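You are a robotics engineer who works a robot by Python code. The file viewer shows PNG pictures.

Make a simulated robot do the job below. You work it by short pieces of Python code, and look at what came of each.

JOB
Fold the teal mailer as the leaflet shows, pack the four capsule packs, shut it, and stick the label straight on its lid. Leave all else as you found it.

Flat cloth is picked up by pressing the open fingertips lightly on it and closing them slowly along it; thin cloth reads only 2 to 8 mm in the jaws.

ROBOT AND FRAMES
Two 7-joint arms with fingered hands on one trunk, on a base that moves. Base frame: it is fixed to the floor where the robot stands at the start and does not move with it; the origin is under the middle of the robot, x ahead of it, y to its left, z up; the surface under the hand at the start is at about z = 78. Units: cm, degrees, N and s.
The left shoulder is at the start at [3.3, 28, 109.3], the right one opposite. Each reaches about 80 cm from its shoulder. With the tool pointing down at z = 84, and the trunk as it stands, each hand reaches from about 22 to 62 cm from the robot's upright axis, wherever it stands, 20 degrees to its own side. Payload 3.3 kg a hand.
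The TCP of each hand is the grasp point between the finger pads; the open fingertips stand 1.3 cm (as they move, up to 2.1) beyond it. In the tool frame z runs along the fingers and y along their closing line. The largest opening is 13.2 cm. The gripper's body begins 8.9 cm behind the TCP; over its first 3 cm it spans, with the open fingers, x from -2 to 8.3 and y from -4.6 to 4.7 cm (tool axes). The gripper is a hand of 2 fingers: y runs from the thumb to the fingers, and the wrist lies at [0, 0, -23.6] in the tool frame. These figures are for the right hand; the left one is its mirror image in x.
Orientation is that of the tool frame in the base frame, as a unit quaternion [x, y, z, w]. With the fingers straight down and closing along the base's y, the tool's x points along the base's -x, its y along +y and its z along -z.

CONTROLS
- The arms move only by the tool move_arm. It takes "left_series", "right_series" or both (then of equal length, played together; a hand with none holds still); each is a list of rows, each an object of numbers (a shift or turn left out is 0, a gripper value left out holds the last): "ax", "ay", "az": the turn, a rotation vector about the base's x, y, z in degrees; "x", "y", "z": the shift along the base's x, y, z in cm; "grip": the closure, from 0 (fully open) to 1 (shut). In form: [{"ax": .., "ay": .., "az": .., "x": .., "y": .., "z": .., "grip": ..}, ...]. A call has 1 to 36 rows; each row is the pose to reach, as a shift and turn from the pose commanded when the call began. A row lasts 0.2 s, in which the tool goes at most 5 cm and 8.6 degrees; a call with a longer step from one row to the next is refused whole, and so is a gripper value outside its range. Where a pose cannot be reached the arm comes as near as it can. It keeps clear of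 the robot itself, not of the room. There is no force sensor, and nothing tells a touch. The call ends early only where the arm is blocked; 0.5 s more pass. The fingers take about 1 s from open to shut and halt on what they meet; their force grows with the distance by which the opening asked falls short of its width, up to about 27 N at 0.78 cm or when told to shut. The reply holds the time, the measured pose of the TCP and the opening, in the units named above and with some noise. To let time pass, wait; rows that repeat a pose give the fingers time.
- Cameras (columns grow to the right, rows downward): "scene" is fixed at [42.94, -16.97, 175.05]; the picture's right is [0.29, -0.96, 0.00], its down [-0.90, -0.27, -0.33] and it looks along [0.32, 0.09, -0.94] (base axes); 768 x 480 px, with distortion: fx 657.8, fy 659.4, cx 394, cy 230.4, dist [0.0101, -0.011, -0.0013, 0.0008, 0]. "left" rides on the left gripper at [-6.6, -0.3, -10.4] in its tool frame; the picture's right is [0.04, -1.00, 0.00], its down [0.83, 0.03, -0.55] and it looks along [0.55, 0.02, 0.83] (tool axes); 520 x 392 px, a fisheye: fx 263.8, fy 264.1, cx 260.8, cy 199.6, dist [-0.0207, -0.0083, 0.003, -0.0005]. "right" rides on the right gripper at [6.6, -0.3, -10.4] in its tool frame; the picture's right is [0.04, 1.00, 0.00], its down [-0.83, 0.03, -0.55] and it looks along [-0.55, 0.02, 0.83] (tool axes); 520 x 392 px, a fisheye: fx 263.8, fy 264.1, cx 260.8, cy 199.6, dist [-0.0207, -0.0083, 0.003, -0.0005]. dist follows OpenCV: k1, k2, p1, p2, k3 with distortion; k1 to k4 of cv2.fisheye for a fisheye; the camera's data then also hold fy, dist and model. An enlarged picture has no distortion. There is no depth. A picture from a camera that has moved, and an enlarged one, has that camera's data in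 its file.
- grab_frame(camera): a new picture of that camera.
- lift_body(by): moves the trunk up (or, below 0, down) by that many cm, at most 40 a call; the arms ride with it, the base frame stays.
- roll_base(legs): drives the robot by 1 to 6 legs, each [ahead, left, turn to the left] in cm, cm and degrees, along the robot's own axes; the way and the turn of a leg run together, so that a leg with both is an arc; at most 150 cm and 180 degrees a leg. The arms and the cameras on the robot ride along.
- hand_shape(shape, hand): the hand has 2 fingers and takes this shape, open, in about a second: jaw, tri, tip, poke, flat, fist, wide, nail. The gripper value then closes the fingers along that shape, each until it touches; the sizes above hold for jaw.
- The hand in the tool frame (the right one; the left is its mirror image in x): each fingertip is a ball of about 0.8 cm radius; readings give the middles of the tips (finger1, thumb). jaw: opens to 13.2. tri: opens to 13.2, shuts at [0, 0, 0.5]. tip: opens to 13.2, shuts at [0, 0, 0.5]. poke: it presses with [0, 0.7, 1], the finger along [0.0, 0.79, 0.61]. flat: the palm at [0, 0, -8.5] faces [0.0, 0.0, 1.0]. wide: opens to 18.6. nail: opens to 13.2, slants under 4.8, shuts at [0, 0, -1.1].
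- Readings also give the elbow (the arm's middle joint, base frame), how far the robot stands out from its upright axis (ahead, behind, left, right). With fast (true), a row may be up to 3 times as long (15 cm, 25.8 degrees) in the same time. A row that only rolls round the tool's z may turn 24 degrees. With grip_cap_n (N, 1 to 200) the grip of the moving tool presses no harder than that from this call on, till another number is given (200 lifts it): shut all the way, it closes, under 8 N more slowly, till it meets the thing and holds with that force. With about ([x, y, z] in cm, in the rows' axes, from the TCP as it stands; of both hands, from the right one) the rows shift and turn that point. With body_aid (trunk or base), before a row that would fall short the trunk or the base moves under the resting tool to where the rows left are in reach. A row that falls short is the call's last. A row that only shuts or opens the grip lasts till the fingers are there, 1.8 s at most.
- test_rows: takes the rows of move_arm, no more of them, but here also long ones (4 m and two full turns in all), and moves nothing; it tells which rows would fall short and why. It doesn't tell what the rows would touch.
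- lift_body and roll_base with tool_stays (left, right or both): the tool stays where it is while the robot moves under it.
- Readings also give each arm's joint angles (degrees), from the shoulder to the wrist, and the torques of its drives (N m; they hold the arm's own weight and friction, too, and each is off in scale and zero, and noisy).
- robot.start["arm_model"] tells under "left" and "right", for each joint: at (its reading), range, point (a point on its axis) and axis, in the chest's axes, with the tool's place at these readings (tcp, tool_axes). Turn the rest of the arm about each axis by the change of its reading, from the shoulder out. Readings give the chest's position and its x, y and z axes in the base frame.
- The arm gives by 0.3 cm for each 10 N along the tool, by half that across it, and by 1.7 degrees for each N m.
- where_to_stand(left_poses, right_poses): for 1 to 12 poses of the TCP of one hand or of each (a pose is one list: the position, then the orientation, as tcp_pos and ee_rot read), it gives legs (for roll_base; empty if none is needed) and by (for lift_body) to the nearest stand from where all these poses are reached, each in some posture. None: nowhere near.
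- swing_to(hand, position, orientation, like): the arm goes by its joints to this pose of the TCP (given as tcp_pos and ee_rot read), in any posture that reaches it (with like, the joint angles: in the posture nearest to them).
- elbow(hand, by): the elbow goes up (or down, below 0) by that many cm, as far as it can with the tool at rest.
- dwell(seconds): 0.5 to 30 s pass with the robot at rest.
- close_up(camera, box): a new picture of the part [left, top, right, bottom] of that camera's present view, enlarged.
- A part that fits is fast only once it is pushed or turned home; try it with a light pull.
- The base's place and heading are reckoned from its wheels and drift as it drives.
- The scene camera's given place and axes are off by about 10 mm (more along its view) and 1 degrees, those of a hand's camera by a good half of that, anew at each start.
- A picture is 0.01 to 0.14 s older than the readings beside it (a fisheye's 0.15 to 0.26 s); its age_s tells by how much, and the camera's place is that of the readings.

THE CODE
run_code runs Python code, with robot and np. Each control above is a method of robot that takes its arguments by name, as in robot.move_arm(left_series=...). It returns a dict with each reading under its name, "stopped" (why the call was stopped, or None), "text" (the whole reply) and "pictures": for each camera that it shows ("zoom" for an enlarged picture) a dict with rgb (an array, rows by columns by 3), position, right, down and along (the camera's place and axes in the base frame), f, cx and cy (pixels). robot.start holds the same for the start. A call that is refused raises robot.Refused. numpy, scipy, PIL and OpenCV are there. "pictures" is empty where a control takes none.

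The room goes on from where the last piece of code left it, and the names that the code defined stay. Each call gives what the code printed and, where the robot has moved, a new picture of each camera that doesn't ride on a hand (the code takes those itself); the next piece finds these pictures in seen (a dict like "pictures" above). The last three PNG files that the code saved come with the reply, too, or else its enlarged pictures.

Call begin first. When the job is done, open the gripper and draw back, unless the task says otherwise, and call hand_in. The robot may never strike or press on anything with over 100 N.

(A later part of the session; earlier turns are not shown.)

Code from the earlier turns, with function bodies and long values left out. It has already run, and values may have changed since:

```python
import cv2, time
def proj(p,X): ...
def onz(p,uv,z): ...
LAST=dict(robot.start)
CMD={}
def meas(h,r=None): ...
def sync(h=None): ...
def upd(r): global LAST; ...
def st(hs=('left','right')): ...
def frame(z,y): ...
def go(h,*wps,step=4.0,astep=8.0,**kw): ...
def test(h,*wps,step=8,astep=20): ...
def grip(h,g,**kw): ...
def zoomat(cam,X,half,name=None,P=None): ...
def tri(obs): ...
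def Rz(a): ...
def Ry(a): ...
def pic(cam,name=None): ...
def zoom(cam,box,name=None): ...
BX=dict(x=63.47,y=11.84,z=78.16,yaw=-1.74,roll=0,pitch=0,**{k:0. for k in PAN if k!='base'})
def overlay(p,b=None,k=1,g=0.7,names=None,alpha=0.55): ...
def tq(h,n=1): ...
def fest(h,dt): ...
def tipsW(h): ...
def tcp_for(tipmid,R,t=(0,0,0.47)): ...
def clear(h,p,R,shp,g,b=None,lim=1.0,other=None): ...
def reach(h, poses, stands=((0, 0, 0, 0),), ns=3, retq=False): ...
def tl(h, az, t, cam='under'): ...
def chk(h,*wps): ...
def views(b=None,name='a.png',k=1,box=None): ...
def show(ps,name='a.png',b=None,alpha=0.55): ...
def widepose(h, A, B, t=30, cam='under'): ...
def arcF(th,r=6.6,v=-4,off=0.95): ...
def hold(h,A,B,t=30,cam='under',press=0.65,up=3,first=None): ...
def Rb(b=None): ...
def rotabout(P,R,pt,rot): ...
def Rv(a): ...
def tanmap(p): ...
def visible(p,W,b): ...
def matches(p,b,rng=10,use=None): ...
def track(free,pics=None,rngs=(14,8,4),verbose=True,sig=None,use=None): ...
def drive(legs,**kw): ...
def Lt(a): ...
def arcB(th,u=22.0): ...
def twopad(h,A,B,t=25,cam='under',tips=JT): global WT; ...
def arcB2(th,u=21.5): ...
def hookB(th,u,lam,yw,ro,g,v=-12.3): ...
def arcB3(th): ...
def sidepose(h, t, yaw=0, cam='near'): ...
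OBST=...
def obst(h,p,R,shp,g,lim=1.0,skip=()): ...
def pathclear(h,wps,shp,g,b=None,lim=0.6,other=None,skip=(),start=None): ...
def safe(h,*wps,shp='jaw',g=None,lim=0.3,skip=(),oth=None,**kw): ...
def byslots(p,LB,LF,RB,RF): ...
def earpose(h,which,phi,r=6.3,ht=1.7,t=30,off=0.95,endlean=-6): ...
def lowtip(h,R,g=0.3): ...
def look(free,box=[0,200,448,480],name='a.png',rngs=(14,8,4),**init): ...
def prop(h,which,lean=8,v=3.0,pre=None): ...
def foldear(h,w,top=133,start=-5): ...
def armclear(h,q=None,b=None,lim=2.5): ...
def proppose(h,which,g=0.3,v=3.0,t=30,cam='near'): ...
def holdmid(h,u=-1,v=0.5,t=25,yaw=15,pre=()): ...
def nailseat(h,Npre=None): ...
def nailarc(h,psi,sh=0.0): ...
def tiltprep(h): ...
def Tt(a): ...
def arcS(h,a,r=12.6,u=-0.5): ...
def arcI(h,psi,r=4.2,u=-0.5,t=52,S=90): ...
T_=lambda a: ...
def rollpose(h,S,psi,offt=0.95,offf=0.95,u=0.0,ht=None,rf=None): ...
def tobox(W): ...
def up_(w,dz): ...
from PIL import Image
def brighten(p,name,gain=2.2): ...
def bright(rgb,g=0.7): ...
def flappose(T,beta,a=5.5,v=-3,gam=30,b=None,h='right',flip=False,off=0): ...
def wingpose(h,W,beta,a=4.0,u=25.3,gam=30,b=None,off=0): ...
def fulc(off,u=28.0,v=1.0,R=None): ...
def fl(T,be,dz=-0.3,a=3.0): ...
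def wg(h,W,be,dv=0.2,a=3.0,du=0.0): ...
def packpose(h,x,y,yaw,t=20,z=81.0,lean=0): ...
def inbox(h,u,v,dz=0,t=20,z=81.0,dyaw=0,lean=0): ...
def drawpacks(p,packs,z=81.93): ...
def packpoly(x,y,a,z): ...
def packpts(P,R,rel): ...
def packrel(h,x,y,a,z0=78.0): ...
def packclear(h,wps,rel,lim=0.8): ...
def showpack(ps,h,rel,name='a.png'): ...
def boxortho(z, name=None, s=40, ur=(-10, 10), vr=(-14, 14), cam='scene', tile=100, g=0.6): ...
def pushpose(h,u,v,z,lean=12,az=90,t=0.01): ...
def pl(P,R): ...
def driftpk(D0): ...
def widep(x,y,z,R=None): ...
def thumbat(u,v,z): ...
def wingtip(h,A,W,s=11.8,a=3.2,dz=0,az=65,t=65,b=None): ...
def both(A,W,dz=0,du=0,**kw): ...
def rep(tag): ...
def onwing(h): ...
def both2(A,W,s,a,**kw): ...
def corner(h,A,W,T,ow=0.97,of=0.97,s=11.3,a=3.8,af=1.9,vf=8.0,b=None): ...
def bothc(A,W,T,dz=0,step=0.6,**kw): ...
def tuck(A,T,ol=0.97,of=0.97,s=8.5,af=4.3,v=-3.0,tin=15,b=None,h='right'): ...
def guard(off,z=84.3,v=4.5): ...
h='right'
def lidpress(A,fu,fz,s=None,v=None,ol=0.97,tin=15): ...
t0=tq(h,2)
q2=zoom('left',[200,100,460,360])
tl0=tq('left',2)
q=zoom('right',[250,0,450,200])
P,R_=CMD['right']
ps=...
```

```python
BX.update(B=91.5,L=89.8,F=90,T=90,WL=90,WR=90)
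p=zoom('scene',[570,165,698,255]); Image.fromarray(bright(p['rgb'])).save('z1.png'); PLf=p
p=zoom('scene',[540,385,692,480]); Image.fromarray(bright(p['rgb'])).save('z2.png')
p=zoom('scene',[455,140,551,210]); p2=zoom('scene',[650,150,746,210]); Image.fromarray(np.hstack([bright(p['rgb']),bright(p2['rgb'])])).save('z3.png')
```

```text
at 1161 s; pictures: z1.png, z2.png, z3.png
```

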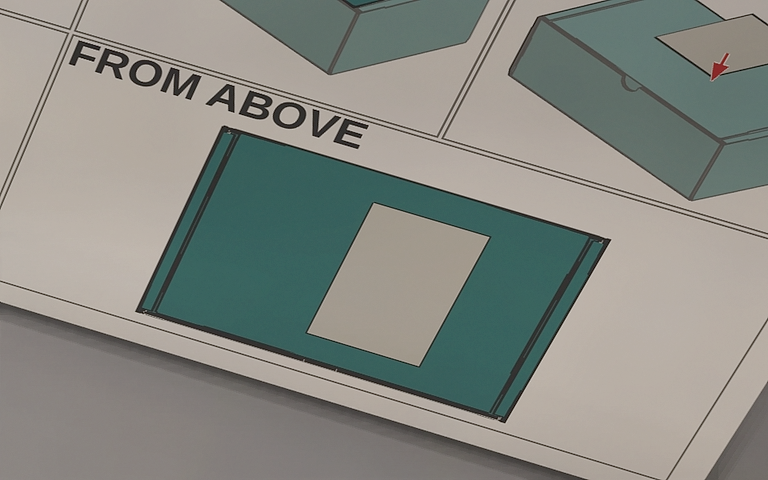

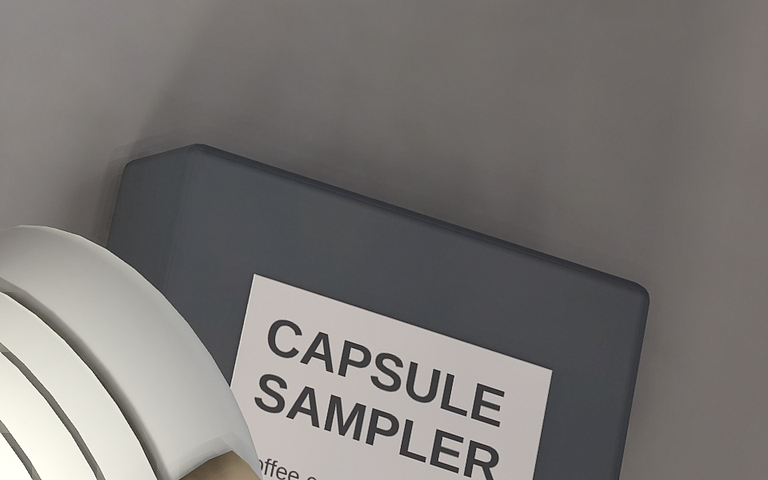

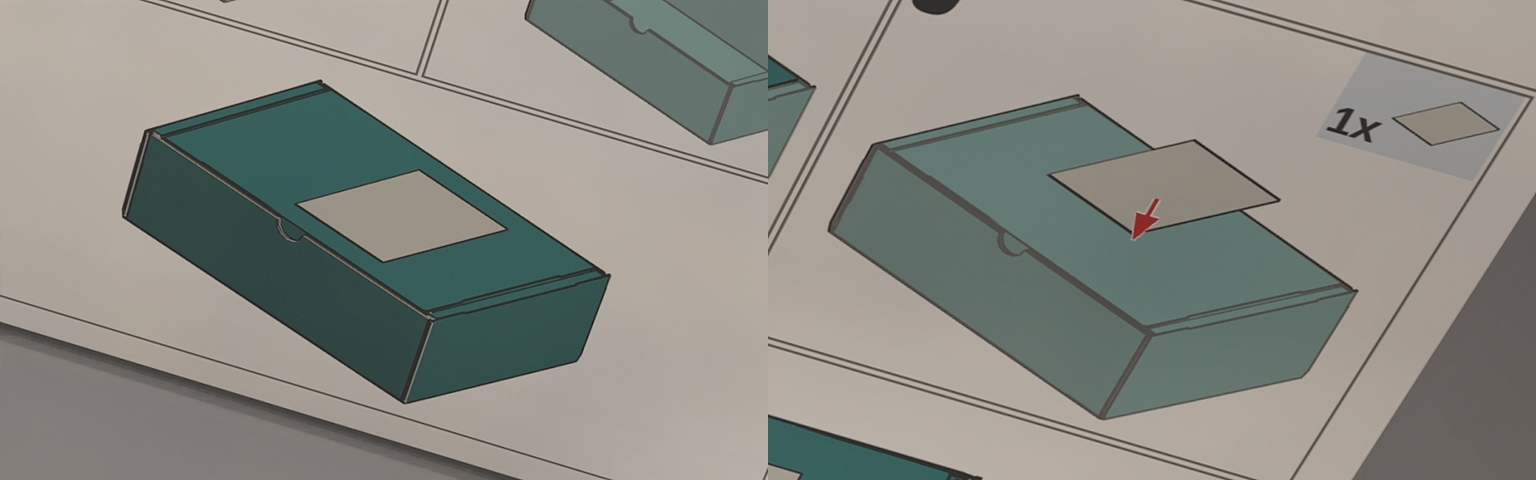

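```python
st()
p=pic('scene','s0.png')
print(BX)
```

```text
left p [42.83 30.17 89.79] err [-0.17  0.17 -0.21] rerr [-0.32  0.26 -0.31] z [ 0.49 -0.71 -0.5 ] y [-0.82 -0.57  0.01] open 10.58 q [36.8, 65.0, -116.5, 116.9, 30.9, -2.6, -53.0]
right p [51.89 -7.9  94.16] err [-0.11  0.1   0.16] rerr [-0.24  0.14 -0.23] z [ 0.24  0.66 -0.71] y [-0.94  0.35  0.  ] open 7.41 q [65.2, 63.3, -100.1, 112.2, -23.8, 1.0, -33.7]
{'x': 57.35434456279176, 'y': 14.428608770678016, 'z': 78.14, 'yaw': 1.0760820443310475, 'roll': 0, 'pitch': 0, 'F': 90, 'B': 91.5, 'L': 89.8, 'T': 90, 'EFL': 90, 'EBL': 90, 'WL': 90, 'SL': 90, 'PL': 90, 'IL': 89, 'EFR': 89.96780490119589, 'EBR': 89.99133626205291, 'WR': 90, 'SR': 90, 'PR': 90, 'IR': 89}
at 1161 s; pictures: s0.png
```

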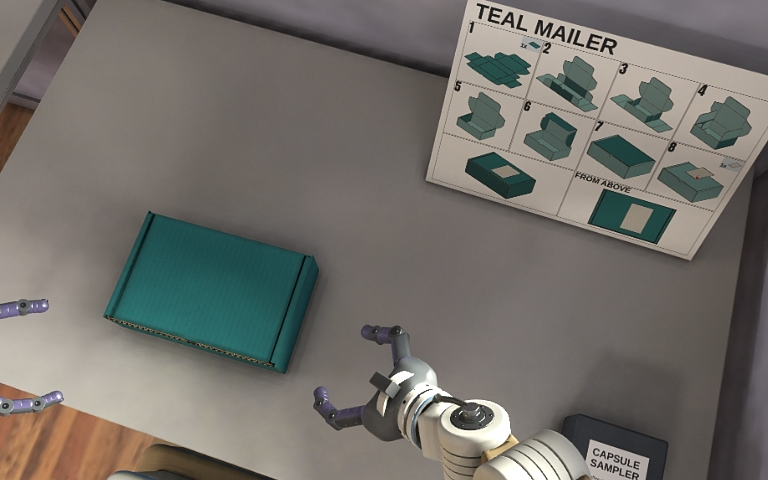

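```python
pz=zoom('scene',[570,160,714,250],'z1.png')
pz2=zoom('scene',[440,130,570,211],'z2.png')
pz3=zoom('scene',[550,390,694,480],'z3.png')
print(pz['rgb'].shape)
```

```text
(480, 768, 3)
at 1161 s; pictures: z1.png, z2.png, z3.png
```

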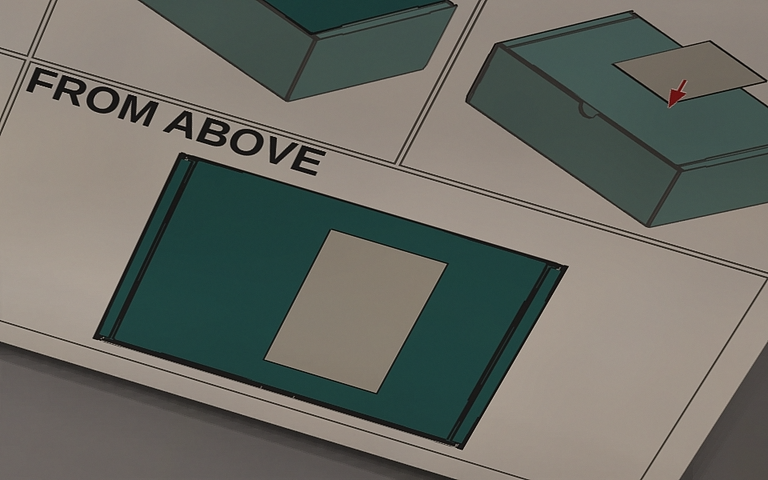

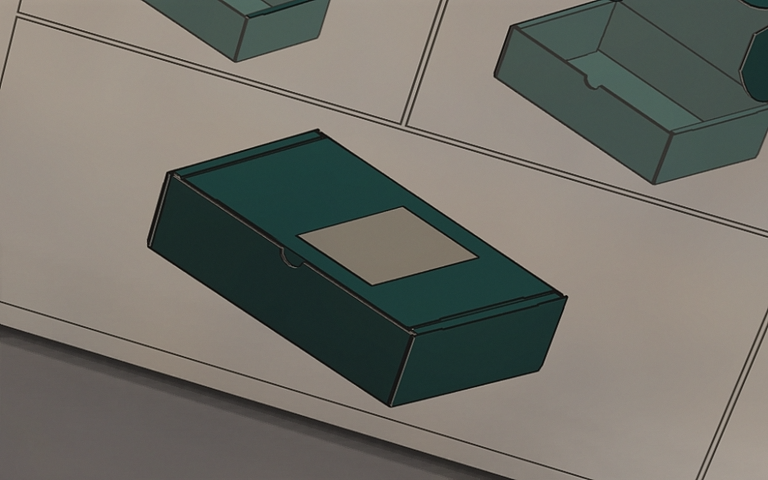

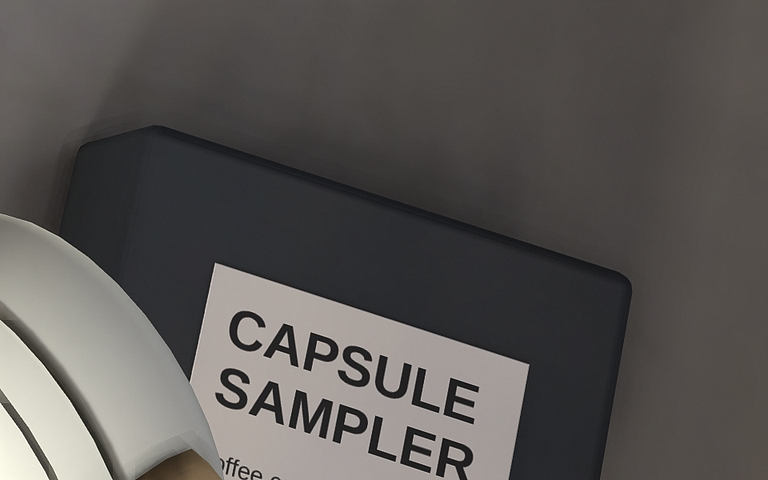

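```python
src=np.float32([[180,153],[568,266],[462,448],[94,338]]); dst=np.float32([[8.05,12.47],[8.05,-12.47],[-8.05,-12.47],[-8.05,12.47]])
Hh=cv2.getPerspectiveTransform(src,dst)
lab=cv2.perspectiveTransform(np.float32([[[331,229],[448,264],[377,393],[264,359]]]),Hh)[0]; print(lab.round(2),lab.mean(0))
src2=np.float32([[221,126],[610,239],[503,422],[136,312]]); H2=cv2.getPerspectiveTransform(src2,dst)
lab=cv2.perspectiveTransform(np.float32([[[374,202],[491,237],[420,367],[306,333]]]),H2)[0]; print(lab.round(2),lab.mean(0))
for z in [83,84,85,86,87]:
    print(z,onz(pz3,[215,263],z).round(2),onz(pz3,[529,364],z).round(2),onz(pz3,[155,125],z).round(2),onz(pz3,[632,277],z).round(2))
print(onz(pz3,[78,148],78))
print(OBST)
print({k:v for k,v in LAST.items() if k not in('text','pictures')})
```

```text
[[ 5.71  1.76]
 [ 5.65 -5.83]
 [-5.71 -5.83]
 [-5.69  1.77]] [-0.01 -2.03]
[[ 5.76  1.66]
 [ 5.7  -5.91]
 [-5.68 -5.94]
 [-5.68  1.72]] [ 0.03 -2.12]
83 [ 52.95 -40.52  83.  ] [ 52.84 -48.32  83.  ] [ 55.76 -38.44  83.  ] [ 55.59 -50.4   83.  ]
84 [ 52.84 -40.26  84.  ] [ 52.73 -47.98  84.  ] [ 55.62 -38.21  84.  ] [ 55.45 -50.04  84.  ]
85 [ 52.73 -40.01  85.  ] [ 52.62 -47.63  85.  ] [ 55.48 -37.98  85.  ] [ 55.31 -49.68  85.  ]
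86 [ 52.61 -39.75  86.  ] [ 52.51 -47.29  86.  ] [ 55.33 -37.74  86.  ] [ 55.17 -49.31  86.  ]
87 [ 52.5  -39.49  87.  ] [ 52.4  -46.95  87.  ] [ 55.19 -37.51  87.  ] [ 55.03 -48.95  87.  ]
[ 55.31 -37.79  78.  ]
{'holder': (49.3, -45.3, 0, 13.5, 13.5, 6)}
{'stopped': None, 'clock': 1160.7, 'left_tcp_pos': [42.83, 30.17, 89.79], 'left_ee_rot': [0.767, -0.4, 0.442, 0.235], 'left_opening': 10.58, 'left_shape': 'jaw', 'left_fingertips': [[0.07, 6.1, 0.51], [0.02, -6.21, 0.4]], 'left_joint angles': [36.8, 65.0, -116.5, 116.9, 30.9, -2.6, -53.0], 'left_joint torques': [6.64, 3.73, 2.23, 3.32, 0.75, 0.49, 0.01], 'left_elbow': [26.8, 65.33, 119.99], 'right_tcp_pos': [51.89, -7.9, 94.16], 'right_ee_rot': [-0.529, 0.759, 0.218, 0.312], 'right_opening': 7.41, 'right_shape': 'jaw', 'right_fingertips': [[-0.02, 4.57, 0.47], [0.01, -4.66, 0.47]], 'right_joint angles': [65.2, 63.3, -100.1, 112.2, -23.8, 1.0, -33.7], 'right_joint torques': [7.56, 3.16, 7.32, 2.26, 0.83, 0.46, 0.03], 'right_elbow': [31.75, -40.8, 125.52], 'trunk travel left (down, up)': [-60.6, 15.5], 'robot x, y, heading': [16.65, 11.82, -0.8], 'stands out': [41.7, 30.9, 60.4, 59.5], 'chest position': [16.98, 12.01, 132.48], 'chest axes': [[0.9999, -0.0122, -0.0066], [0.0122, 0.9999, 0.0], [0.0066, -0.0001, 1.0]], 'arm_model': {'left': {'at': [130.81, 31.81, -108.51, 111.16, -80.74, 29.63, -103.34], 'range': [[-66.0, 170.0], [-23.0, 147.0], [-147.0, 147.0], [2.0, 144.0], [-84.0, 84.0], [-115.0, 115.0], [-172.0, 172.0]], 'point': [[1.54, 21.34, 0.09], [1.54, 27.95, 0.09], [7.14, 32.55, 4.97], [21.86, 41.0, 16.61], [30.38, 22.92, 15.81], [34.21, 23.74, 9.91], [34.59, 23.75, 4.42]], 'axis': [[0.0, -1.0, -0.0007], [-0.6567, -0.0006, 0.7541], [-0.6408, -0.5267, -0.5585], [0.4966, 0.2704, -0.8248], [-0.809, -0.2003, -0.5527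], [-0.2306, 0.9729, -0.015], [-0.07, -0.0012, 0.9975]], 'slides': [False, False, False, False, False, False, False], 'tcp': [35.86, 23.77, -13.67], 'tool_axes': [[-0.9975, -0.0005, -0.07], [-0.0006, 1.0, 0.0011], [0.07, 0.0012, -0.9975]]}, 'right': {'at': [123.74, 8.39, -107.57, 94.52, -74.86, 28.5, 85.33], 'range': [[-66.0, 170.0], [-23.0, 147.0], [-147.0, 147.0], [2.0, 144.0], [-84.0, 84.0], [-115.0, 115.0], [-172.0, 172.0]], 'point': [[1.55, -21.49, 0.06], [1.55, -28.1, 0.05], [8.71, -29.38, 4.88], [26.24, -29.69, 15.66], [32.95, -11.04, 12.93], [36.74, -11.32, 6.96], [37.13, -11.32, 1.47]], 'axis': [[0.0, -1.0, -0.0007], [0.5588, 0.0006, -0.8293], [0.8204, -0.1463, 0.5527], [-0.4962, 0.2981, 0.8155], [0.8403, -0.0716, 0.5374], [0.0814, 0.9967, 0.0056], [0.0702, -0.0001, -0.9975]], 'slides': [False, False, False, False, False, False, False], 'tcp': [38.4, -11.32, -16.62], 'tool_axes': [[-0.9975, 0.0002, -0.0702], [0.0002, 1.0, -0.0001], [0.0702, -0.0001, -0.9975]]}}, "right joints allow a turn about the tool's z of": [210.0, -140.0], "left joints allow a turn about the tool's z of": [120.0, -230.0], 'left hand out of reach, approached as far as the arm can': 'row 1'}
at 1161 s; pictures: none, as the robot has not moved
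```

```python
def lp(t,up=1,az=0):
    # right hand pointing to azimuth az, pitched t below level, closing in the upright plane; up=1: finger above, thumb below
    z=Rz(az).apply([np.cos(np.radians(t)),0,-np.sin(np.radians(t))]); return frame(z,[0,0,up])
for up in (1,-1):
    R=lp(5,up); print('up',up,'cam offset',R.apply([6.6,0,-10.4]).round(1))
    poses=[([42,-43.8,85.5],lp(5,up)),([34,-43.8,86],lp(5,up)),([40,-43.8,95],lp(15,up)),([52.3,12.3,90],lp(20,up)),([52.3,12.3,88],lp(40,up)),([44,12.3,92],lp(20,up))]
    stands=[(dx,dy,dz,0) for dx in (0,-8,-16) for dy in (0,-15,10) for dz in (0,-10,-20)]
    M=reach('right',poses,stands,ns=6)
    for s,m in zip(stands,M): print(s,m.round(0))
```

```text
up 1 cam offset [-10.4   6.6   0.9]
(0, 0, 0, 0) [26. 29. 13.  8. 19.  8.]
(0, 0, -10, 0) [21.  8.  5.  4.  9.  5.]
(0, 0, -20, 0) [ 2. -1. 18. -1. -2. -1.]
(0, -15, 0, 0) [25. 25. 18. -7. -4. -7.]
(0, -15, -10, 0) [22. 10.  1. -4. -2. -6.]
(0, -15, -20, 0) [ 8. -1. -4. -4. -3. -6.]
(0, 10, 0, 0) [-3. -3. 21. 25. 23. 26.]
(0, 10, -10, 0) [24. 23. 12. 20. 12. 16.]
(0, 10, -20, 0) [ 7.  3. 25.  4. -1. -1.]
(-8, 0, 0, 0) [27. 25. 23. 10. 21.  9.]
(-8, 0, -10, 0) [25. 20. 18. 14. 22.  2.]
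(-8, 0, -20, 0) [ 7.  2. 20.  7.  8. -2.]
(-8, -15, 0, 0) [27. 25. 25. -6. -6. -6.]
(-8, -15, -10, 0) [26. 22.  7. -4. -3. -4.]
(-8, -15, -20, 0) [16.  7. -3. -2. -3. -4.]
(-8, 10, 0, 0) [-4. -3. 24. 24. 39. 25.]
(-8, 10, -10, 0) [26. 25. 12. 21. 25. 18.]
(-8, 10, -20, 0) [10.  8. 33.  9.  9.  1.]
(-16, 0, 0, 0) [24. 31. 40.  9. 17. 10.]
(-16, 0, -10, 0) [38. 25. 32. 17. 22. 13.]
(-16, 0, -20, 0) [29.  5. 26. 23. 15.  5.]
(-16, -15, 0, 0) [ 38.  27.  37. -12. -10.  -5.]
(-16, -15, -10, 0) [35. 25. 16. -5. -5. -3.]
(-16, -15, -20, 0) [24. 15. -0. -3. -4. -2.]
(-16, 10, 0, 0) [-5. -3. 44. 28. 37. 25.]
(-16, 10, -10, 0) [32. 25. 32. 24. 39. 18.]
(-16, 10, -20, 0) [33. 10. 41. 25. 21.  7.]
up -1 cam offset [-10.4  -6.6   0.9]
(0, 0, 0, 0) [26. 27. 11.  8. 20.  4.]
(0, 0, -10, 0) [21.  9.  5.  3.  9.  5.]
(0, 0, -20, 0) [ 2. -1. 18. -1. -3. -1.]
(0, -15, 0, 0) [25. 24. 18. -6. -4. -6.]
(0, -15, -10, 0) [22. 10.  1. -4. -2. -5.]
(0, -15, -20, 0) [ 8. -1. -4. -4. -3. -6.]
(0, 10, 0, 0) [-3. -3. 17.  8. 24.  8.]
(0, 10, -10, 0) [22.  7. 11. 19. 11. 16.]
(0, 10, -20, 0) [ 8.  5. 25.  4. -1. -1.]
(-8, 0, 0, 0) [26. 24. 19. 11. 21.  9.]
(-8, 0, -10, 0) [22. 20. 17. 16. 22.  2.]
(-8, 0, -20, 0) [ 4.  2. 20.  7.  9. -2.]
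(-8, -15, 0, 0) [25. 25. 23. -7. -6. -6.]
(-8, -15, -10, 0) [24. 22.  7. -4. -3. -4.]
(-8, -15, -20, 0) [16.  6. -3. -2. -2. -4.]
(-8, 10, 0, 0) [-4. -2. 19. 15. 35.  8.]
(-8, 10, -10, 0) [23. 22. 14. 14. 24. 18.]
(-8, 10, -20, 0) [10.  9. 30.  9. 10.  1.]
(-16, 0, 0, 0) [24. 26. 34. 11. 16. 11.]
(-16, 0, -10, 0) [30. 21. 32. 19. 19. 13.]
(-16, 0, -20, 0) [25.  4. 27. 23. 20.  4.]
(-16, -15, 0, 0) [ 30.  25.  31.  -9. -11.  -6.]
(-16, -15, -10, 0) [28. 24. 16. -5. -6. -3.]
(-16, -15, -20, 0) [25. 15. -0. -3. -4. -2.]
(-16, 10, 0, 0) [-5. -3. 35. 27. 36. 19.]
(-16, 10, -10, 0) [26. 22. 32. 24. 38. 17.]
(-16, 10, -20, 0) [26. 11. 40. 25. 22.  7.]
at 1161 s; pictures: none, as the robot has not moved
```

```python
OBST['holder']=(49.3,-44,0,13.5,13.5,8)
sync()
for up in (1,-1):
    M,Q=reach('right',[([45,-25,102],lp(40,up,20)),([40,-40,100],lp(40,up)),([34,-43.8,86],lp(5,up)),([42,-43.8,85.5],lp(5,up)),([52.3,12.3,90],lp(20,up))],ns=6,retq=True); print(up,M.round(0)); print(Q[0].round(0))
    print(test('right',([45,-25,102],lp(40,up,20),None),([40,-40,100],lp(40,up),None),([34,-43.8,86],lp(5,up),None),([42,-43.8,85.5],lp(5,up),None))[:400])
```

```text
1 [[ 2. 18. 29. 26.  8.]]
[[  76.  110. -127.  142.    4.  -19.   62.]
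 [ -15.  109.  -85.  126.   61.  -10.   75.]
 [ -26.   28.   -6.   31.   55.   72.   77.]
 [ -16.   31.  -21.   28.   58.   59.   81.]
 [  52.  -15. -130.   80.  -23. -103.  150.]]
every row is in reach
right fingertips at the last pose, as now bent (base frame): [[43.0, -43.9, 89.9], [42.2, -43.9, 80.8]]
-1 [[ 2. 17. 27. 26.  8.]]
[[  72.  109. -124.  142.    6.  -19. -118.]
 [   9.  109. -100.  127.   51.   -9. -107.]
 [ -25.   28.   -6.   29.   56.   72. -101.]
 [ -16.   31.  -21.   28.   58.   59.  -99.]
 [  53.  -15. -132.   81.  -17. -103.  -33.]]
every row is in reach
right fingertips at the last pose, as now bent (base frame): [[42.2, -43.9, 80.9], [43.0, -43.9, 90.0]]
at 1161 s; pictures: scene
```

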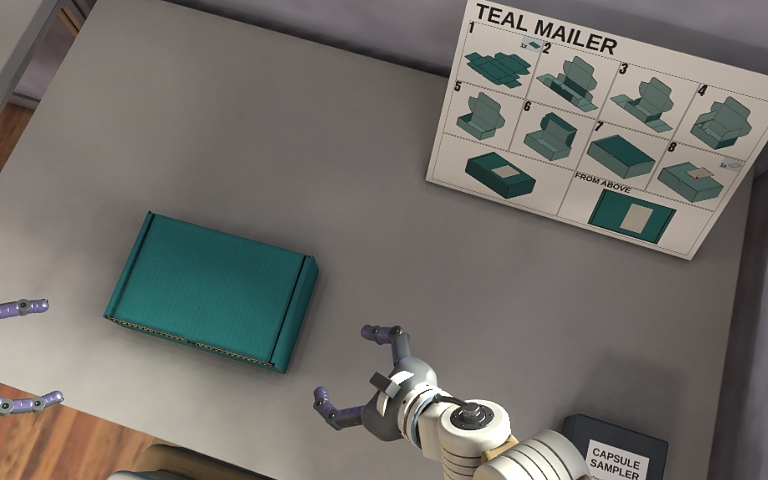

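```python
safe('right',([50,-22,98],lp(42,-1,35),None),([42,-40,98],lp(40,-1,5),None))
upd(robot.dwell(seconds=0.6)); st()
pA=pic('right','rA.png')
zA=zoomat('right',[46,-43.8,85.3],90,'zA.png',P=pA)
```

```text
left p [42.77 30.11 89.71] err [-0.06 -0.06 -0.08] rerr [0.11 0.   0.1 ] z [ 0.49 -0.71 -0.5 ] y [-0.82 -0.57  0.01] open 10.58 q [37.3, 65.5, -116.5, 117.7, 30.3, -3.0, -52.9]
right p [ 42.02 -39.88  97.9 ] err [ 0.02  0.12 -0.1 ] rerr [-0.12  0.09  0.22] z [ 0.76  0.07 -0.64] y [-0.64 -0.06 -0.76] open 7.41 q [54.7, 111.3, -123.0, 121.1, 25.0, -2.2, -109.8]
at 1165 s; pictures: scene, rA.png, zA.png
```

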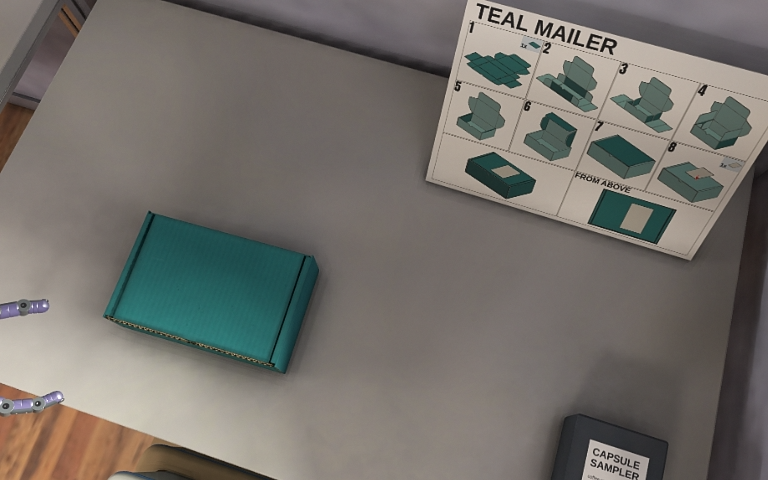

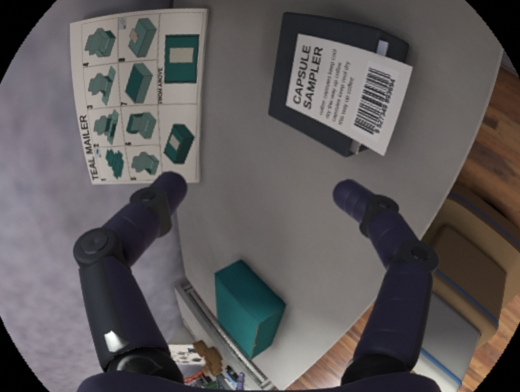

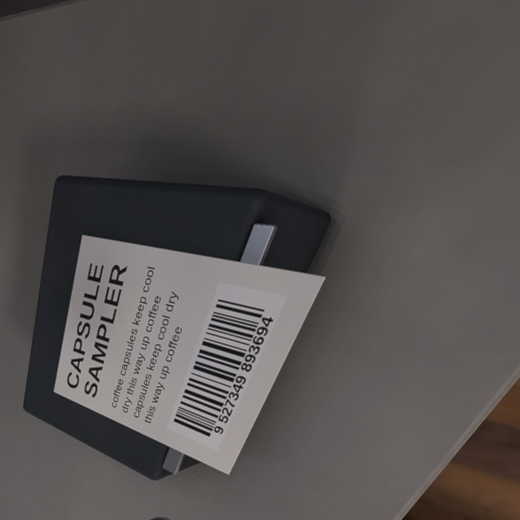

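```python
safe('right',([37,-42,92],lp(20,-1,0),None))
upd(robot.dwell(seconds=0.6)); st()
pB=pic('right','rB.png')
zB=zoomat('right',[45,-43.8,85.3],80,'zB.png',P=pB)
for uv in [(82,236),(54,392),(326,276),(230,474)]: print(onz(zA,uv,85.3).round(2))
pz3=zoom('scene',[560,405,680,480],'z3.png')
```

```text
left p [42.75 30.11 89.71] err [-0.08 -0.06 -0.08] rerr [0.11 0.   0.1 ] z [ 0.49 -0.71 -0.5 ] y [-0.82 -0.57  0.01] open 10.58 q [38.3, 65.0, -118.1, 117.2, 31.2, -2.9, -52.6]
right p [ 36.98 -41.95  91.89] err [-0.02  0.05 -0.11] rerr [-0.01  0.33  0.29] z [ 0.94  0.   -0.35] y [-0.35 -0.   -0.94] open 7.41 q [-28.3, 72.4, -75.7, 84.3, 83.6, 4.0, -102.1]
[ 52.93 -47.63  85.3 ]
[ 53.03 -39.89  85.3 ]
[ 41.27 -47.49  85.3 ]
[ 41.37 -39.76  85.3 ]
at 1168 s; pictures: scene, rB.png, zB.png, z3.png
```

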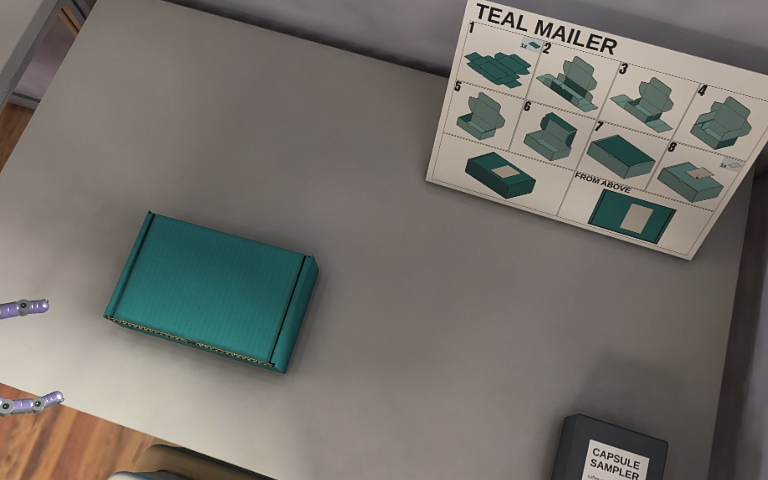

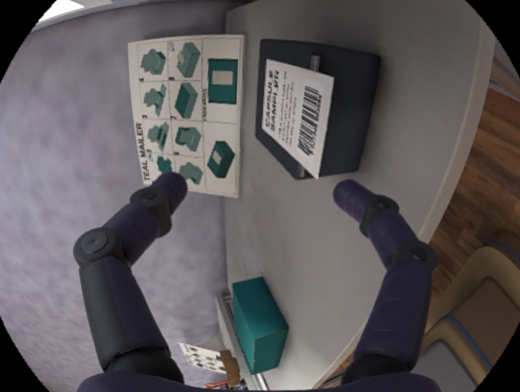

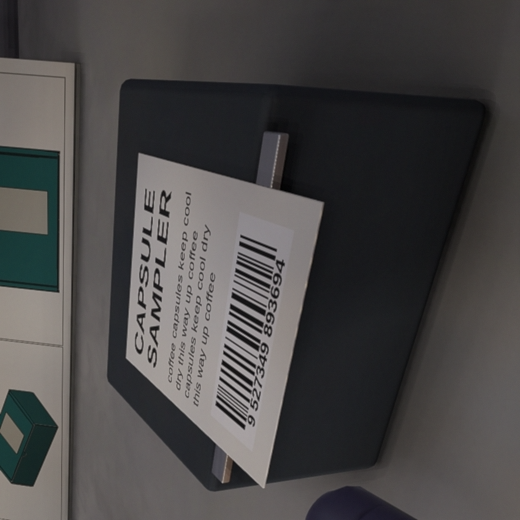

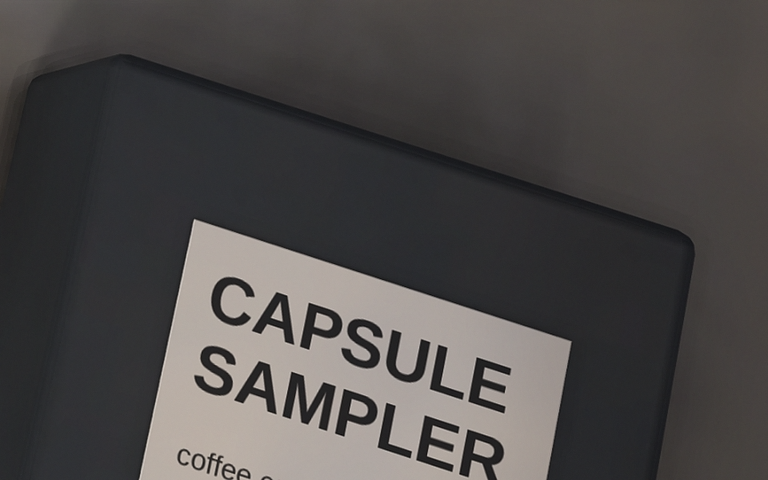

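```python
A=[(82,236),(54,392),(326,276),(230,474)]; Bq=[(139,153),(126,358),(324,202),(264,487)]
LC=[]
for a,b in zip(A,Bq):
    X,e=tri([(zA,a),(zB,b)]); LC.append(X); print(X.round(2),round(e,2))
LC=np.array(LC)
print('with scene',tri([(zA,A[0]),(zB,Bq[0]),(pz3,(571,341))]),tri([(zA,A[1]),(zB,Bq[1]),(pz3,(194,219))]))
print('sides',np.linalg.norm(LC[0]-LC[1]),np.linalg.norm(LC[2]-LC[3]),np.linalg.norm(LC[0]-LC[2]),np.linalg.norm(LC[1]-LC[3]))
print('bar right end front/back', tri([(zA,(274,226)),(zB,(281,133))]), tri([(zA,(255,224)),(zB,(265,132))]))
print('holder front right bottom',onz(zB,(487,108),78.2),onz(zB,(376,464),78.2))
```

```text
[ 52.77 -47.58  85.46] 0.05
[ 52.82 -39.93  85.52] 0.05
[ 41.2  -47.42  85.5 ] 0.08
[ 41.27 -39.82  85.57] 0.04
with scene (array([ 52.61, -47.54,  85.54]), np.float64(0.11472896802698873)) (array([ 52.72, -39.93,  85.56]), np.float64(0.09127318313651152))
sides 7.646190729723386 7.594706081589451 11.57466739633834 11.552727910414571
bar right end front/back (array([ 43.67, -48.64,  85.36]), np.float64(0.06079752182298056)) (array([ 44.37, -48.64,  85.4 ]), np.float64(0.06942812791304098))
holder front right bottom [ 44.36 -49.4   78.2 ] [ 44.55 -37.88  78.2 ]
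at 1168 s; pictures: none, as the robot has not moved
```

```python
OBST['holder']=(50.0,-43.65,0,11.4,11.8,7.5)
R0=lp(2,-1,-0.6)
for g in (0.75,0.82,1.0):
    print(g,clear('right',tcp_for([42.4,-43.62,85.55],R0),R0,'jaw',g,lim=3),obst('right',tcp_for([42.4,-43.62,85.55],R0),R0,'jaw',g,3))
grip('right',0.8,grip_cap_n=10)
safe('right',(tcp_for([37.5,-43.62,87.5],lp(8,-1,-0.6)),lp(8,-1,-0.6),None),(tcp_for([39.3,-43.62,85.6],R0),R0,None),step=2)
upd(robot.dwell(seconds=0.6)); st(); print(tipsW('right'))
pC=pic('right','rC.png'); zC=zoomat('right',[42,-43.6,85.5],70,'zC.png',P=pC)
```

```text
0.75 [(1.79, 'table', 'f1')] [(1.1, 'holder', 'ftip')]
0.82 [(2.16, 'table', 'f1')] [(1.09, 'holder', 'ftip')]
1.0 [] [(1.04, 'holder', 'ftip')]
left p [42.76 30.15 89.7 ] err [-0.07 -0.02 -0.09] rerr [-0.14 -0.15  0.14] z [ 0.49 -0.71 -0.5 ] y [-0.82 -0.57  0.01] open 10.58 q [38.3, 65.0, -118.1, 117.2, 31.2, -2.9, -52.6]
right p [ 38.77 -43.7   85.52] err [-0.06 -0.08 -0.1 ] rerr [-0.41  0.35  0.21] z [ 1.   -0.01 -0.04] y [-0.04 -0.01 -1.  ] open 2.62 q [-15.6, 26.7, -6.0, 22.0, 51.7, 75.0, -104.9]
[[ 39.08 -43.78  83.39]
 [ 39.36 -43.63  87.66]]
at 1172 s; pictures: scene, rC.png, zC.png
```

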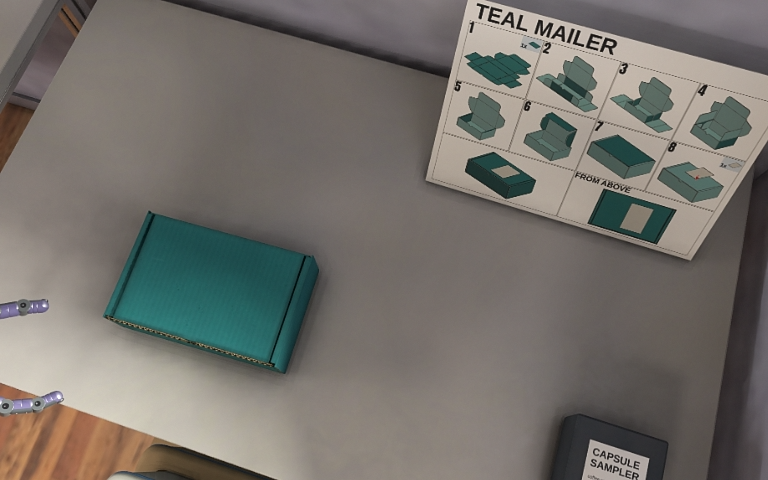

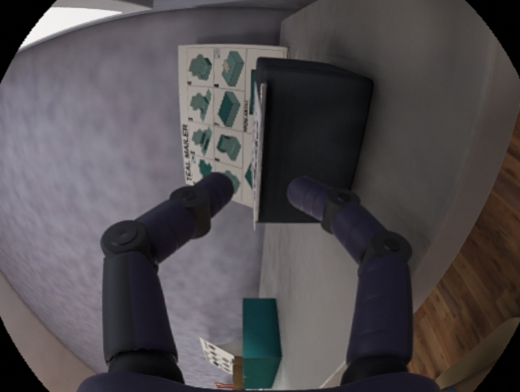

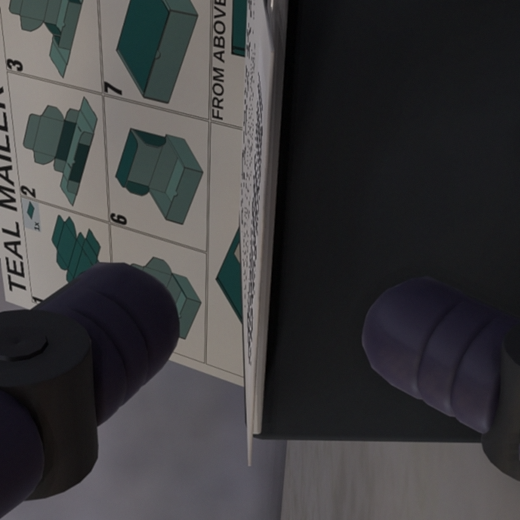

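```python
print(tri([(zA,A[3]),(zB,Bq[3]),(zC,(250,465))]))
print(proj(zC,tipsW('right')), proj(zC,[41.23,-43.62,85.55]),proj(zC,LC[3]))
safe('right',(tcp_for([42.45,-43.58,85.75],R0),R0,None),step=1,lim=0.2)
upd(robot.dwell(seconds=0.6)); st(); print(tipsW('right'))
pD=pic('right','rD.png'); zD=zoomat('right',[42.4,-43.6,85.5],60,'zD.png',P=pD)
print(proj(zD,tipsW('right')))
```

```text
(array([ 41.29, -39.85,  85.57]), np.float64(0.07628462057719643))
[[417.3  360.07]
 [119.78 351.53]] [261.22 292.79] [249.88 470.64]
left p [42.77 30.15 89.7 ] err [-0.06 -0.02 -0.09] rerr [-0.13 -0.04 -0.02] z [ 0.49 -0.72 -0.5 ] y [-0.82 -0.57  0.01] open 10.58 q [38.3, 65.0, -118.1, 117.2, 31.2, -2.9, -52.6]
right p [ 42.19 -43.59  85.59] err [ 0.21 -0.01 -0.18] rerr [-0.29  0.47  0.2 ] z [ 1.   -0.01 -0.04] y [-0.04 -0.   -1.  ] open 2.62 q [-12.0, 27.8, -12.6, 21.9, 54.6, 69.1, -102.3]
[[ 42.5  -43.66  83.46]
 [ 42.78 -43.52  87.73]]
[[432.26 257.19]
 [ 76.54 246.66]]
at 1174 s; pictures: scene, rD.png, zD.png
```

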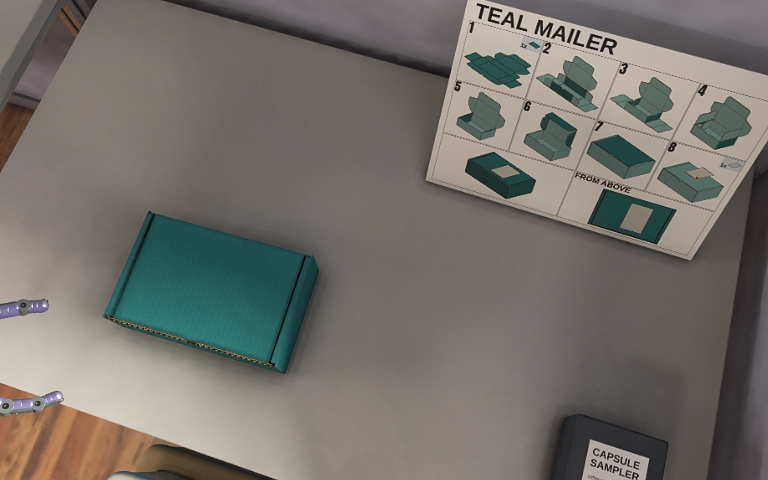

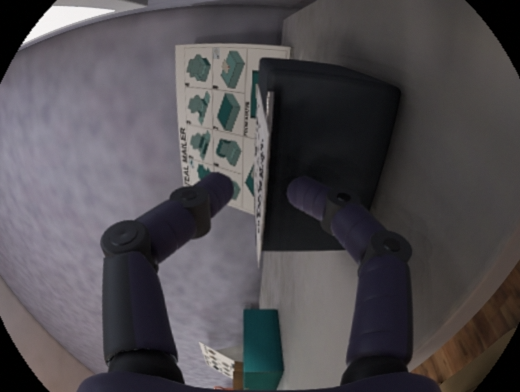

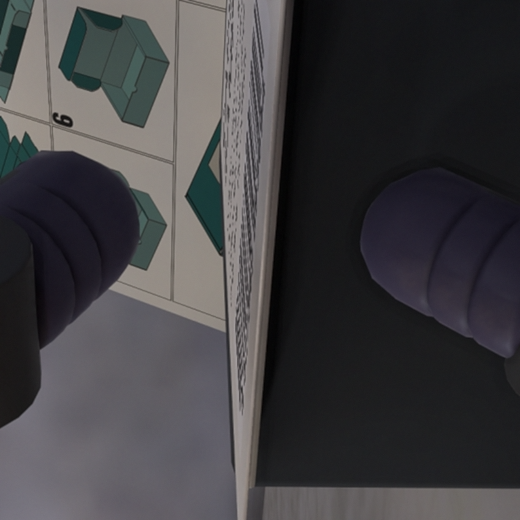

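```python
P,R=CMD['right']
go('right',(P+[-0.2,0,0],R,None),step=1)
for g in (0.88,0.94,1.0): grip('right',g,grip_cap_n=12)
upd(robot.dwell(seconds=0.6)); st(); print(tipsW('right'),LAST['right_fingertips'])
pD=pic('right','rD.png'); zD=zoomat('right',[42.4,-43.6,85.5],60,'zD.png',P=pD)
pz3=zoom('scene',[560,405,680,480],'z3.png')
```

```text
left p [42.79 30.16 89.69] err [-0.04 -0.01 -0.1 ] rerr [0.03 0.05 0.05] z [ 0.49 -0.71 -0.5 ] y [-0.82 -0.57  0.01] open 10.58 q [38.3, 65.0, -118.1, 117.2, 31.2, -2.9, -52.6]
right p [ 42.   -43.7   85.75] err [ 0.22 -0.12 -0.02] rerr [-0.29  0.47  0.2 ] z [ 1.   -0.01 -0.04] y [-0.04 -0.   -1.  ] open 0.01 q [-12.2, 27.7, -12.6, 22.0, 54.9, 69.1, -102.1]
[[ 42.38 -43.7   85.1 ]
 [ 42.45 -43.74  86.18]] [[-0.01, 0.63, 0.41], [0.04, -0.45, 0.43]]
at 1178 s; pictures: scene, rD.png, zD.png, z3.png
```

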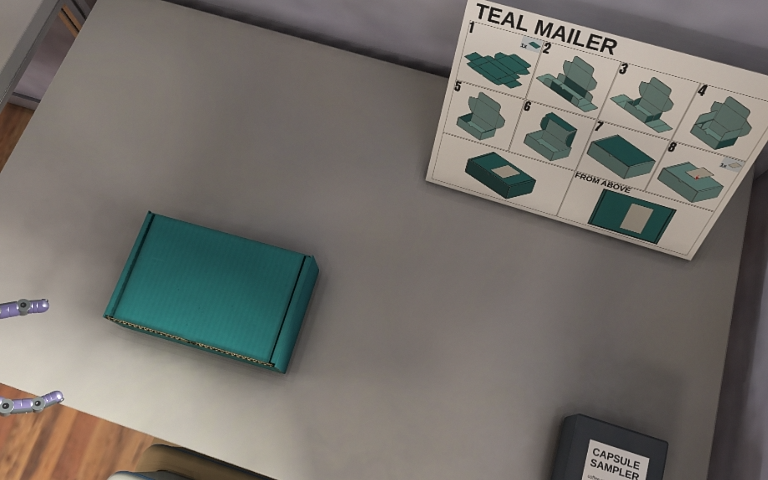

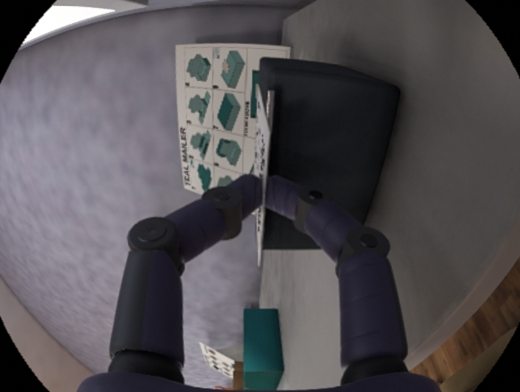

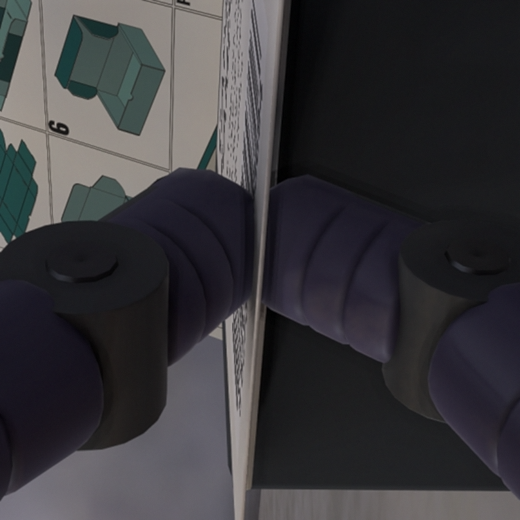

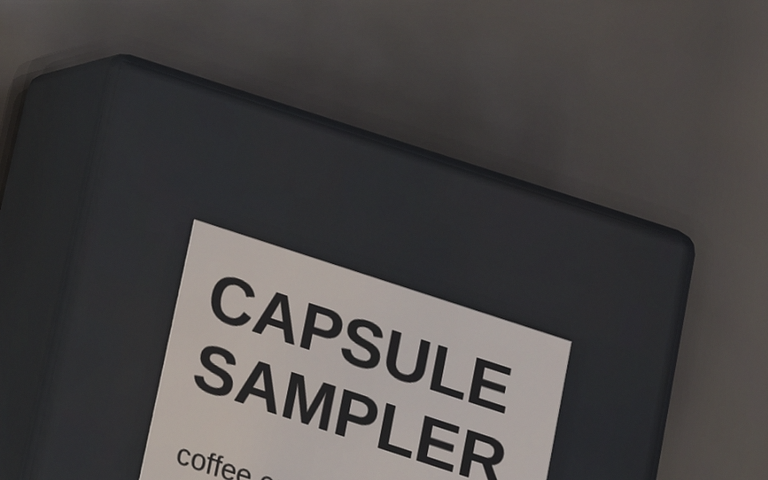

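```python
P0,R0c=CMD['right']; FE=np.array([52.7,-43.7,85.55]); t0=tq('right',2)
def peel(a): 
    Q=Ry(a); return (FE+Q.apply(P0-FE),Q*R0c,None)
print(peel(6)[0])
go('right',peel(2),peel(4),peel(6),step=0.4)
upd(robot.dwell(seconds=0.6)); st(); print(fest('right',tq('right',2)-t0).round(1))
pD=pic('right','rD.png'); zD=zoom('right',[160,60,380,280],'zD.png')
pz3=zoom('scene',[560,405,680,480],'z3.png')
```

```text
[ 41.86 -43.58  86.91]
left p [42.76 30.13 89.71] err [-0.07 -0.04 -0.08] rerr [-0.07 -0.01  0.16] z [ 0.49 -0.71 -0.5 ] y [-0.82 -0.57  0.01] open 10.58 q [38.3, 64.9, -118.1, 117.1, 31.3, -2.9, -52.6]
right p [ 42.11 -43.76  86.85] err [ 0.25 -0.18 -0.06] rerr [0.03 0.15 0.14] z [ 0.99 -0.01 -0.14] y [-0.14  0.   -0.99] open 0.01 q [-18.8, 42.2, -49.1, 38.4, 74.5, 31.3, -87.6]
[ 0.5  2.1 -1.3]
at 1182 s; pictures: scene, rD.png, zD.png, z3.png
```

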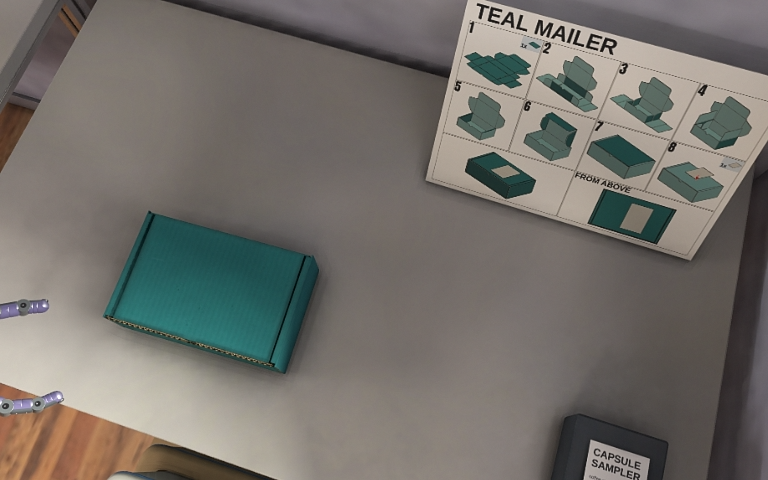

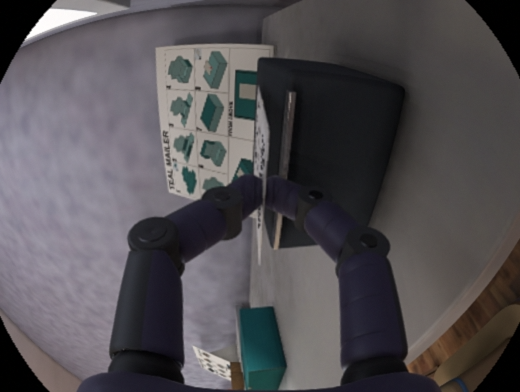

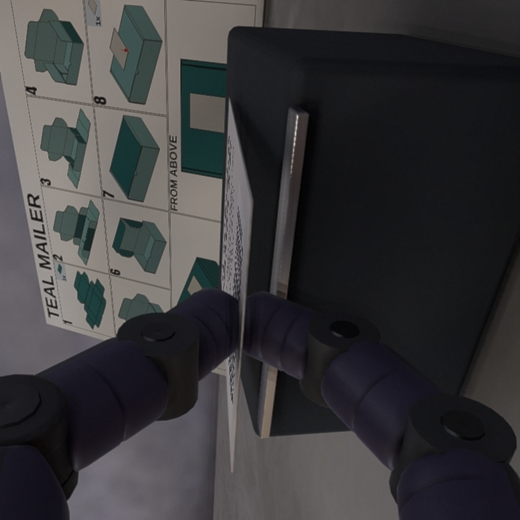

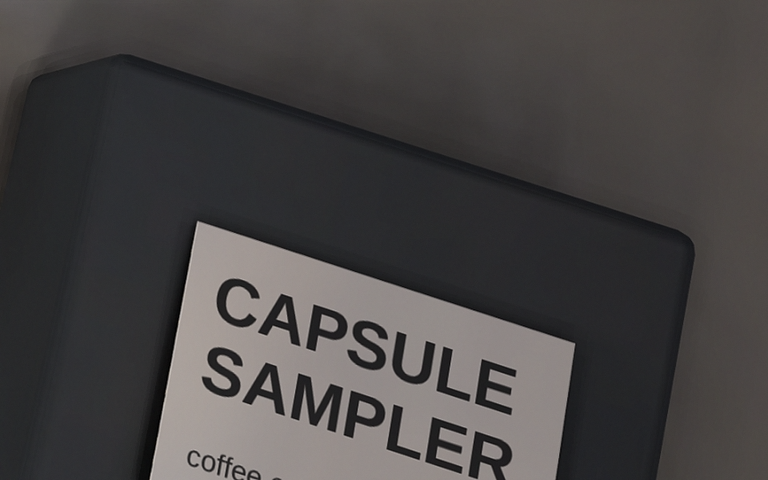

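```python
P,R=CMD['right']
go('right',(P+[0,0,1.5],R,None),step=0.5)
go('right',(P+[3,1,8],lp(15,-1,0),None),step=1.5,astep=3)
upd(robot.dwell(seconds=0.6)); st()
pD=pic('right','rD.png'); zD=zoom('right',[160,60,380,280],'zD.png')
pz3=zoom('scene',[528,330,768,480],'z3.png')
```

```text
left p [42.78 30.11 89.71] err [-0.05 -0.06 -0.08] rerr [ 0.02 -0.06  0.21] z [ 0.49 -0.71 -0.5 ] y [-0.82 -0.57  0.01] open 10.58 q [38.2, 64.7, -118.1, 116.8, 31.4, -2.8, -52.5]
right p [ 44.96 -42.53  94.89] err [ 0.1   0.05 -0.02] rerr [0.11 0.11 0.39] z [ 0.97  0.01 -0.26] y [-0.26  0.   -0.97] open 0.01 q [-30.7, 73.9, -55.0, 88.3, 70.3, 6.0, -104.1]
at 1185 s; pictures: scene, rD.png, zD.png, z3.png
```

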